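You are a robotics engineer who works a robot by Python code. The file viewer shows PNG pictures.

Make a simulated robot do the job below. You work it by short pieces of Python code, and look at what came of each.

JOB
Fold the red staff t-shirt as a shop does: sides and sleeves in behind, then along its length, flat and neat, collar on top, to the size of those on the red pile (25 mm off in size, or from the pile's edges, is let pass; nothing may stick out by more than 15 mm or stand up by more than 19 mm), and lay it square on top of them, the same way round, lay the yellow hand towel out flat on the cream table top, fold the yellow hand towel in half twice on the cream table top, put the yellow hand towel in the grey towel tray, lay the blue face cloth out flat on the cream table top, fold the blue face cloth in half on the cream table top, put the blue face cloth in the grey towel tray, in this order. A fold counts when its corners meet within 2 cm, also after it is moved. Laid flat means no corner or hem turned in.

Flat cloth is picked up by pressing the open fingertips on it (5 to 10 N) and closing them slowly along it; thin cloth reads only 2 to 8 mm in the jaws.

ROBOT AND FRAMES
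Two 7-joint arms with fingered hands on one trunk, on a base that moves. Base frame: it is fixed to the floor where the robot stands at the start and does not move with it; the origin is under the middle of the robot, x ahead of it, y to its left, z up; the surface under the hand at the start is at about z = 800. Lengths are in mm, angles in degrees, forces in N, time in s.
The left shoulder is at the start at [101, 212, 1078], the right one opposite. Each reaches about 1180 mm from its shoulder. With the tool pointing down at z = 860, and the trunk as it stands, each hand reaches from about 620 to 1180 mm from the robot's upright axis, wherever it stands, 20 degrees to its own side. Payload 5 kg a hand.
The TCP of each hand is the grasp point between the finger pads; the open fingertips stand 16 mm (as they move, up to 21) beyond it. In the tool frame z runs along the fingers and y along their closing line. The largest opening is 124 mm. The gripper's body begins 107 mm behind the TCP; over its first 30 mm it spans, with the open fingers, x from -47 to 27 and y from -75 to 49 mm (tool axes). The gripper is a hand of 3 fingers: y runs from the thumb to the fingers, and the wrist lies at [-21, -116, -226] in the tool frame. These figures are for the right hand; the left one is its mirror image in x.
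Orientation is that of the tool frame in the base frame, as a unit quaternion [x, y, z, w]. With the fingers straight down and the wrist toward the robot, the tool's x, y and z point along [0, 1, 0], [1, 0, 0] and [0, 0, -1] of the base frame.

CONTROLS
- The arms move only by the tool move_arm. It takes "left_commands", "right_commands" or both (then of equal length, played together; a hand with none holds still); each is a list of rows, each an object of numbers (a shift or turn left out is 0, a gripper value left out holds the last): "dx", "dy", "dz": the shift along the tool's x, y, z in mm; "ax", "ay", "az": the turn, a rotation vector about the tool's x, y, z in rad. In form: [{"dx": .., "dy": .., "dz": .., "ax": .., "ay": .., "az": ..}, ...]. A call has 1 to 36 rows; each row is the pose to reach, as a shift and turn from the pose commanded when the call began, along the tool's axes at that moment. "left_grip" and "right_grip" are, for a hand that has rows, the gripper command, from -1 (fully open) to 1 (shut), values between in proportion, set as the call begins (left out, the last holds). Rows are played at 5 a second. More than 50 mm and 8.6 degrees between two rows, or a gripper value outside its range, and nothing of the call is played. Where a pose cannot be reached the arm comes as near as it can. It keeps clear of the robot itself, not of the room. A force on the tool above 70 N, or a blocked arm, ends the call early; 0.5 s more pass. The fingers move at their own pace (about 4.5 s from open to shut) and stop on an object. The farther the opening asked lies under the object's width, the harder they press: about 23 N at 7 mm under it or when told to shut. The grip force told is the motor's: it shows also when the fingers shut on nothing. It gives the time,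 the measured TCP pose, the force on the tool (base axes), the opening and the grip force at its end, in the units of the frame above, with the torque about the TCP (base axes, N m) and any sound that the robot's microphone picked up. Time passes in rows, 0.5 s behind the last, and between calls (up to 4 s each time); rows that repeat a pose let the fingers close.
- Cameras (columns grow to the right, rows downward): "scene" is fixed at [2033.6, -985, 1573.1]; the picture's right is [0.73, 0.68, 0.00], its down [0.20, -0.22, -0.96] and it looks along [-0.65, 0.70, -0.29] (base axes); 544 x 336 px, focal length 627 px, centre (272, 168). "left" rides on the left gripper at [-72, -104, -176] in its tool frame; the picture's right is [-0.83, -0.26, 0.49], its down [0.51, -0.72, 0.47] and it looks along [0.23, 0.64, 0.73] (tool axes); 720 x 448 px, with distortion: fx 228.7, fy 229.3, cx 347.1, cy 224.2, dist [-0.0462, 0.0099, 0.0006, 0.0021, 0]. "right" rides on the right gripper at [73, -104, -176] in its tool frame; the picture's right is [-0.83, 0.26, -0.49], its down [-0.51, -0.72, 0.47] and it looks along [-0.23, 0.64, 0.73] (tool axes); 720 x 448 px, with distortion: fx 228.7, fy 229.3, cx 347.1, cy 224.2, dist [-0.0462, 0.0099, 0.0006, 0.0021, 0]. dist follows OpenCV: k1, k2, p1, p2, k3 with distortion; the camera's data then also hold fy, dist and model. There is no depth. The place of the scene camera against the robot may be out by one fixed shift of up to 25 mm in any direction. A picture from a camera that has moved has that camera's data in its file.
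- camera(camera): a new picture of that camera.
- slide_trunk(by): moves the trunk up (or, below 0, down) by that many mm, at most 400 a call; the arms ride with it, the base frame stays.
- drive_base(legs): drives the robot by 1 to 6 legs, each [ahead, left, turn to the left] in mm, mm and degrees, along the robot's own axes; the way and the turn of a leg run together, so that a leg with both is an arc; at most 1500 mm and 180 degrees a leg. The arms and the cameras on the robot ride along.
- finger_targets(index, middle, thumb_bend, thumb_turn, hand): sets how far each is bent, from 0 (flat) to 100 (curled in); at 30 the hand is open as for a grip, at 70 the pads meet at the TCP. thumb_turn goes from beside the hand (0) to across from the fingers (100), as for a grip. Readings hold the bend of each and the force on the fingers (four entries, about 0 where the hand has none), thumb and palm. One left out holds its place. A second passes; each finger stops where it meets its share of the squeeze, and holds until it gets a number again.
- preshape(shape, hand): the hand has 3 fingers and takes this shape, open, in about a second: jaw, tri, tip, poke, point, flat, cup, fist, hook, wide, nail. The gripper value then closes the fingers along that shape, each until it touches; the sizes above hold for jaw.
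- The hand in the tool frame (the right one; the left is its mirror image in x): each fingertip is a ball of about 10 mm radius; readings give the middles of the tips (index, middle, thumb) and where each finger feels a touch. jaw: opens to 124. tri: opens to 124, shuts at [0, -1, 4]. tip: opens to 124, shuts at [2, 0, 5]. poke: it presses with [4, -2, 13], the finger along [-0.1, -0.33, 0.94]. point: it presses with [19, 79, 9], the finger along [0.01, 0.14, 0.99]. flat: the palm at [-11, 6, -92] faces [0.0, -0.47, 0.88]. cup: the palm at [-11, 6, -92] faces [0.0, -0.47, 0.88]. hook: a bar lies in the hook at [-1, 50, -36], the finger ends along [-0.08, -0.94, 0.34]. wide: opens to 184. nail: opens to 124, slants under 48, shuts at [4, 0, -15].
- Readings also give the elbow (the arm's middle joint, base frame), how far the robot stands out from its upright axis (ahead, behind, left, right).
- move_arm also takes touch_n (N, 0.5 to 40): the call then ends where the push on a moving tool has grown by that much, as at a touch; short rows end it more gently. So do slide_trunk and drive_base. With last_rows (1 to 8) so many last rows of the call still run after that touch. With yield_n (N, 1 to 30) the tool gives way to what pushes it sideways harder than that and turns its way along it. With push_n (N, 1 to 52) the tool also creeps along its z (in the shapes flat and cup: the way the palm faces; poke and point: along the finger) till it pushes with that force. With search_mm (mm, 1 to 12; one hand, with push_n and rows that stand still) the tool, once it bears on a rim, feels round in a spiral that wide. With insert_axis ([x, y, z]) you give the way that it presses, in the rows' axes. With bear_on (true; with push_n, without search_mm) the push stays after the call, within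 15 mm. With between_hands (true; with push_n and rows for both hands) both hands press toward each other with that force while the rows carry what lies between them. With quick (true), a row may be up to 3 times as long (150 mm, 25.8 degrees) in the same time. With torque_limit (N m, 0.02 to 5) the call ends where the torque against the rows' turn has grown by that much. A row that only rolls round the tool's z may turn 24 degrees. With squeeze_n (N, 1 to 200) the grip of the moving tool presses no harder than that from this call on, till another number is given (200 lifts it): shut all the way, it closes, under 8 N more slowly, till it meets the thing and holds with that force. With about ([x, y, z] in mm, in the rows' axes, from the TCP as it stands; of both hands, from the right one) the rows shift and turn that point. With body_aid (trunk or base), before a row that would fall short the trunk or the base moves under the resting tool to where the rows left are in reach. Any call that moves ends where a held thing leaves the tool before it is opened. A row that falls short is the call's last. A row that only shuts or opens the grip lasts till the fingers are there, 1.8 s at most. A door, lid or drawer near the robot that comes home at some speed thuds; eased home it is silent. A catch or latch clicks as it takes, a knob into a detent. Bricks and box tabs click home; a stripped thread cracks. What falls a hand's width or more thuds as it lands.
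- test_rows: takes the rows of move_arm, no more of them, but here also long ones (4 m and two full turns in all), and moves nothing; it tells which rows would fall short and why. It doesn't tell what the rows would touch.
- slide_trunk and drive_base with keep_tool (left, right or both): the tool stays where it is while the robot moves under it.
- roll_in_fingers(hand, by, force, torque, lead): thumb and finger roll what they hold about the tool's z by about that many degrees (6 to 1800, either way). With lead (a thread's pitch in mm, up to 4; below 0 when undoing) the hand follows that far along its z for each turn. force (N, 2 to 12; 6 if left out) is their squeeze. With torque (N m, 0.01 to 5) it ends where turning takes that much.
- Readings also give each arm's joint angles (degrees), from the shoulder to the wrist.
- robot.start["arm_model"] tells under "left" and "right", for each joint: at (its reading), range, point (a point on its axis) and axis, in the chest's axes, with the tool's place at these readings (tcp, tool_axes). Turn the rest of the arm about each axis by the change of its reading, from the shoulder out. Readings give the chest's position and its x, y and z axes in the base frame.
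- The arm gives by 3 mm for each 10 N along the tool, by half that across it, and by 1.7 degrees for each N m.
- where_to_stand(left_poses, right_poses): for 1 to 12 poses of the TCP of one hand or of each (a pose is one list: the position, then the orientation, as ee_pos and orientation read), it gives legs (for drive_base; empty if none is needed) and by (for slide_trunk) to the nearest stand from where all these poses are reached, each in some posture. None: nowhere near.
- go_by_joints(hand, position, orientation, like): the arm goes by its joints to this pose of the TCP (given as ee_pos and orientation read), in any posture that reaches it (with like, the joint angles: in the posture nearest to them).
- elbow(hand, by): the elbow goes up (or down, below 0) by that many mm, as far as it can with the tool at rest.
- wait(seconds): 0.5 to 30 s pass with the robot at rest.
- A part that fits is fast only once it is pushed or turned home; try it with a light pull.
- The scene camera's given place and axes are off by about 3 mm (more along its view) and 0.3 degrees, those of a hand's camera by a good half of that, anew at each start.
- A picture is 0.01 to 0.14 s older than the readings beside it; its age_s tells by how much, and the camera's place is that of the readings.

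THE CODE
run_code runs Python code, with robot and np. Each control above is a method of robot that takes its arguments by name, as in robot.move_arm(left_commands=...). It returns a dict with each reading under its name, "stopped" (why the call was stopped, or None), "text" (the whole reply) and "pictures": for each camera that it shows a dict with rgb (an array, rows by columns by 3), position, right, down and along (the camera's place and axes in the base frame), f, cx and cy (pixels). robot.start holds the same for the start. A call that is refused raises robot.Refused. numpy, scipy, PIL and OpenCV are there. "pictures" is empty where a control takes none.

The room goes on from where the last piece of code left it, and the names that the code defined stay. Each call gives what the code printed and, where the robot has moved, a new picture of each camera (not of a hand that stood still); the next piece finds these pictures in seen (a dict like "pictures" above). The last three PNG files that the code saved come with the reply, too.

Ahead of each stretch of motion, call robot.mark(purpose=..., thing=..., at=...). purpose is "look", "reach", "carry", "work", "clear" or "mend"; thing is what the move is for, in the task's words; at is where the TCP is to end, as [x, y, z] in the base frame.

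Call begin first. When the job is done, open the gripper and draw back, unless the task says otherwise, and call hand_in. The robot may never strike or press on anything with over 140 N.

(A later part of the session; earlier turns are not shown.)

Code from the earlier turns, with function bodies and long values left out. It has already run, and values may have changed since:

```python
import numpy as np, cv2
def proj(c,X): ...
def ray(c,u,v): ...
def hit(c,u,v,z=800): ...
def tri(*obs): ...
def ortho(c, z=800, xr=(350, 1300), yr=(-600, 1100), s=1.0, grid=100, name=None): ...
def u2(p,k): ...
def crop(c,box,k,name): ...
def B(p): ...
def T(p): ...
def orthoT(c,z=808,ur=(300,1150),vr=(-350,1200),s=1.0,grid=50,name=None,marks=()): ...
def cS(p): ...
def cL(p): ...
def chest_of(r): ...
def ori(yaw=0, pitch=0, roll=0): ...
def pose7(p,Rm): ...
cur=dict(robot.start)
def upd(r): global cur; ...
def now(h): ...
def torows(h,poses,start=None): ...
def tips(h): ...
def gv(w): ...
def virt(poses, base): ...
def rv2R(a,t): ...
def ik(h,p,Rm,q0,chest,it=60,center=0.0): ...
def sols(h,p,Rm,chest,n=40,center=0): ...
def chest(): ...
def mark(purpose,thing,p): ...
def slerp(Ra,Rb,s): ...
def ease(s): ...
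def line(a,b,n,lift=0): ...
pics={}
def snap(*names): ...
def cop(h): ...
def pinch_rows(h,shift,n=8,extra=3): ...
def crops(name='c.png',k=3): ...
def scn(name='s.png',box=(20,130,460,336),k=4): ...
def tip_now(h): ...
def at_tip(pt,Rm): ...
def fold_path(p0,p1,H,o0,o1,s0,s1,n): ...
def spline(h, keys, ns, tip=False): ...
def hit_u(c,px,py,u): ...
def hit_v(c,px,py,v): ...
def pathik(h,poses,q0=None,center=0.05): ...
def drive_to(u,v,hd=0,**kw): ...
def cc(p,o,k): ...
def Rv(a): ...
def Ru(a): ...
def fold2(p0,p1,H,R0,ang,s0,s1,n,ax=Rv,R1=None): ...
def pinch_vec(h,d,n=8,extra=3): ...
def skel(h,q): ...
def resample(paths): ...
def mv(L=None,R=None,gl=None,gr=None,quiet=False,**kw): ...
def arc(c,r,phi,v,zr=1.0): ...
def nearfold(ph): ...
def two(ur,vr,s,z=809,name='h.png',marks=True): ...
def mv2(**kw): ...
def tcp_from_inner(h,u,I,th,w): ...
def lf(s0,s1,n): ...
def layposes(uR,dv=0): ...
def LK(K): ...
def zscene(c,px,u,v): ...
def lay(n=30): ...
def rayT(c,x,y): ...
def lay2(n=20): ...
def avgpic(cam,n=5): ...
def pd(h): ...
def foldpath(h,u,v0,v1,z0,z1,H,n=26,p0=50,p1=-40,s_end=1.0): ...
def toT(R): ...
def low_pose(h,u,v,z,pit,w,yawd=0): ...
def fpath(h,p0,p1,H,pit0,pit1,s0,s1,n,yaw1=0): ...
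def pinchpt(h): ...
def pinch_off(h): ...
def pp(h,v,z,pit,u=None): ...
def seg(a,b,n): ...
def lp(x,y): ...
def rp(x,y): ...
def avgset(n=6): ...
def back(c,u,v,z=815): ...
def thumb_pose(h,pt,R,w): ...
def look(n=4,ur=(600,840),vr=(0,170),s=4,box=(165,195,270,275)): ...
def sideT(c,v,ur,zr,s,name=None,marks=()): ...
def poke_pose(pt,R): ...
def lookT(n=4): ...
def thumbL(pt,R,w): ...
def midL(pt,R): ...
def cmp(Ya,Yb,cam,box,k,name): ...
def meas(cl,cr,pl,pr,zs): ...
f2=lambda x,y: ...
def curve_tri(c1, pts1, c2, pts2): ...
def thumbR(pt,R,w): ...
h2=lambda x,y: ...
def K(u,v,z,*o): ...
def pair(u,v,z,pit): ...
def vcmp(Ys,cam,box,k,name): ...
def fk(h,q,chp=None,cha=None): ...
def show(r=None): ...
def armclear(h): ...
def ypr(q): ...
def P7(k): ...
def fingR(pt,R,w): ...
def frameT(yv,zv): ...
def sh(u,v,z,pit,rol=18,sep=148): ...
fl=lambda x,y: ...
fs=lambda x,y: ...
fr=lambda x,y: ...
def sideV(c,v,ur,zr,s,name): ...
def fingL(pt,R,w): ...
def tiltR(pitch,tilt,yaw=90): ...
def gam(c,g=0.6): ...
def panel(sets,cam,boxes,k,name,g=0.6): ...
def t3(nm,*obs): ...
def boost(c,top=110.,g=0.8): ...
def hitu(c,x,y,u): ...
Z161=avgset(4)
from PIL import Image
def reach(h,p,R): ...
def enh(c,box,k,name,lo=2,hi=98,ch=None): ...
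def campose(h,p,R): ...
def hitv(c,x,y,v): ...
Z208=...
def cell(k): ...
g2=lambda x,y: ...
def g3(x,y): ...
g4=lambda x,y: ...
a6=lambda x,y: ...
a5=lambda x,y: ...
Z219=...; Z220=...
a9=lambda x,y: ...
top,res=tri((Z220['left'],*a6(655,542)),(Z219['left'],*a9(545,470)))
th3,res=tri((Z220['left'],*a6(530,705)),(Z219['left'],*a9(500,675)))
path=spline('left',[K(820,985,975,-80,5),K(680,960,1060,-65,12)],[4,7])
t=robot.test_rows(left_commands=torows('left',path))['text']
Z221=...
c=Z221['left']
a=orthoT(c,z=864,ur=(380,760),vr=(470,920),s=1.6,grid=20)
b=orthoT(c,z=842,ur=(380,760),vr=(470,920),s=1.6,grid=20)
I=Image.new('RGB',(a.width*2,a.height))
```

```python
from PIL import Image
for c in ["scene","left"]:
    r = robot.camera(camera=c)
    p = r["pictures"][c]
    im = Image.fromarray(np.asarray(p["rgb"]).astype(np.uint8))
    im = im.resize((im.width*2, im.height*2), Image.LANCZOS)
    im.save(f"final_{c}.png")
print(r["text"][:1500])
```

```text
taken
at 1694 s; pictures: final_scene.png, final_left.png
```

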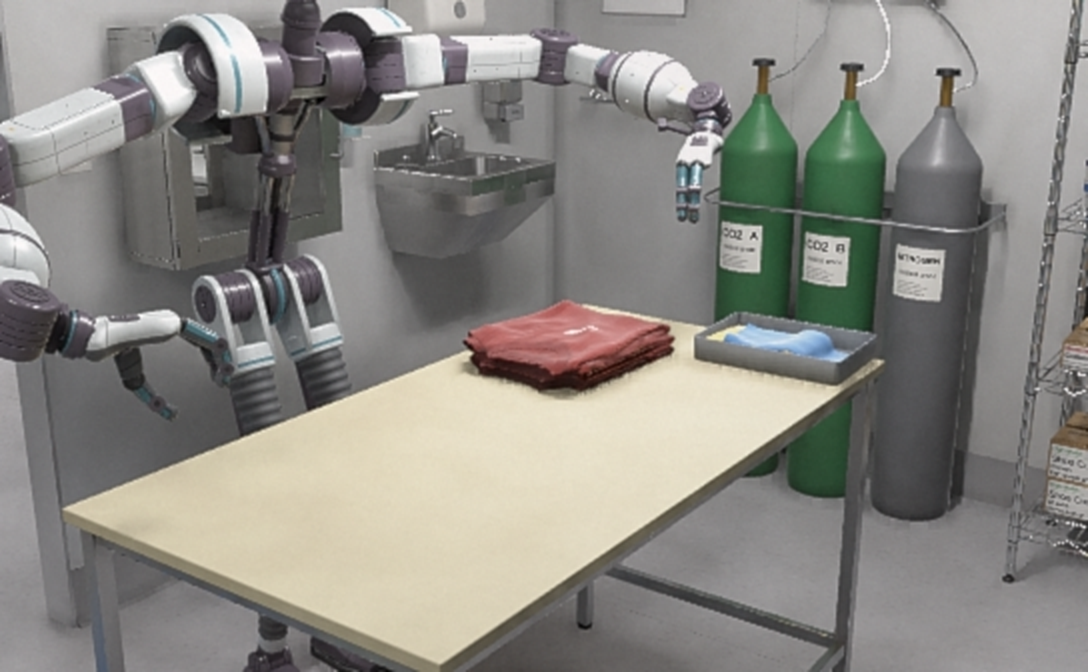

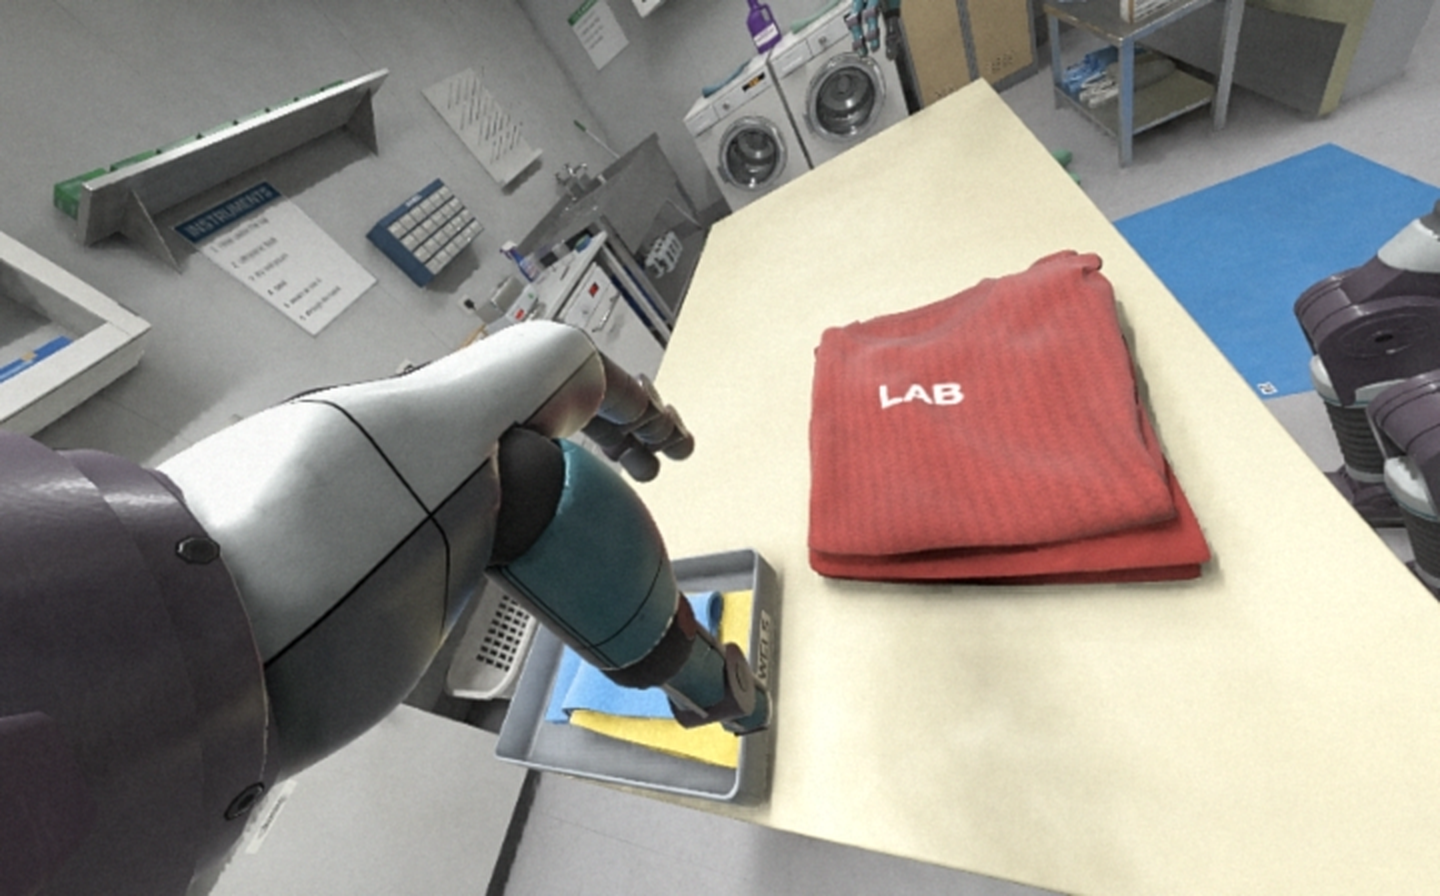

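Request:
hand_in()

```text
Handed in.
```

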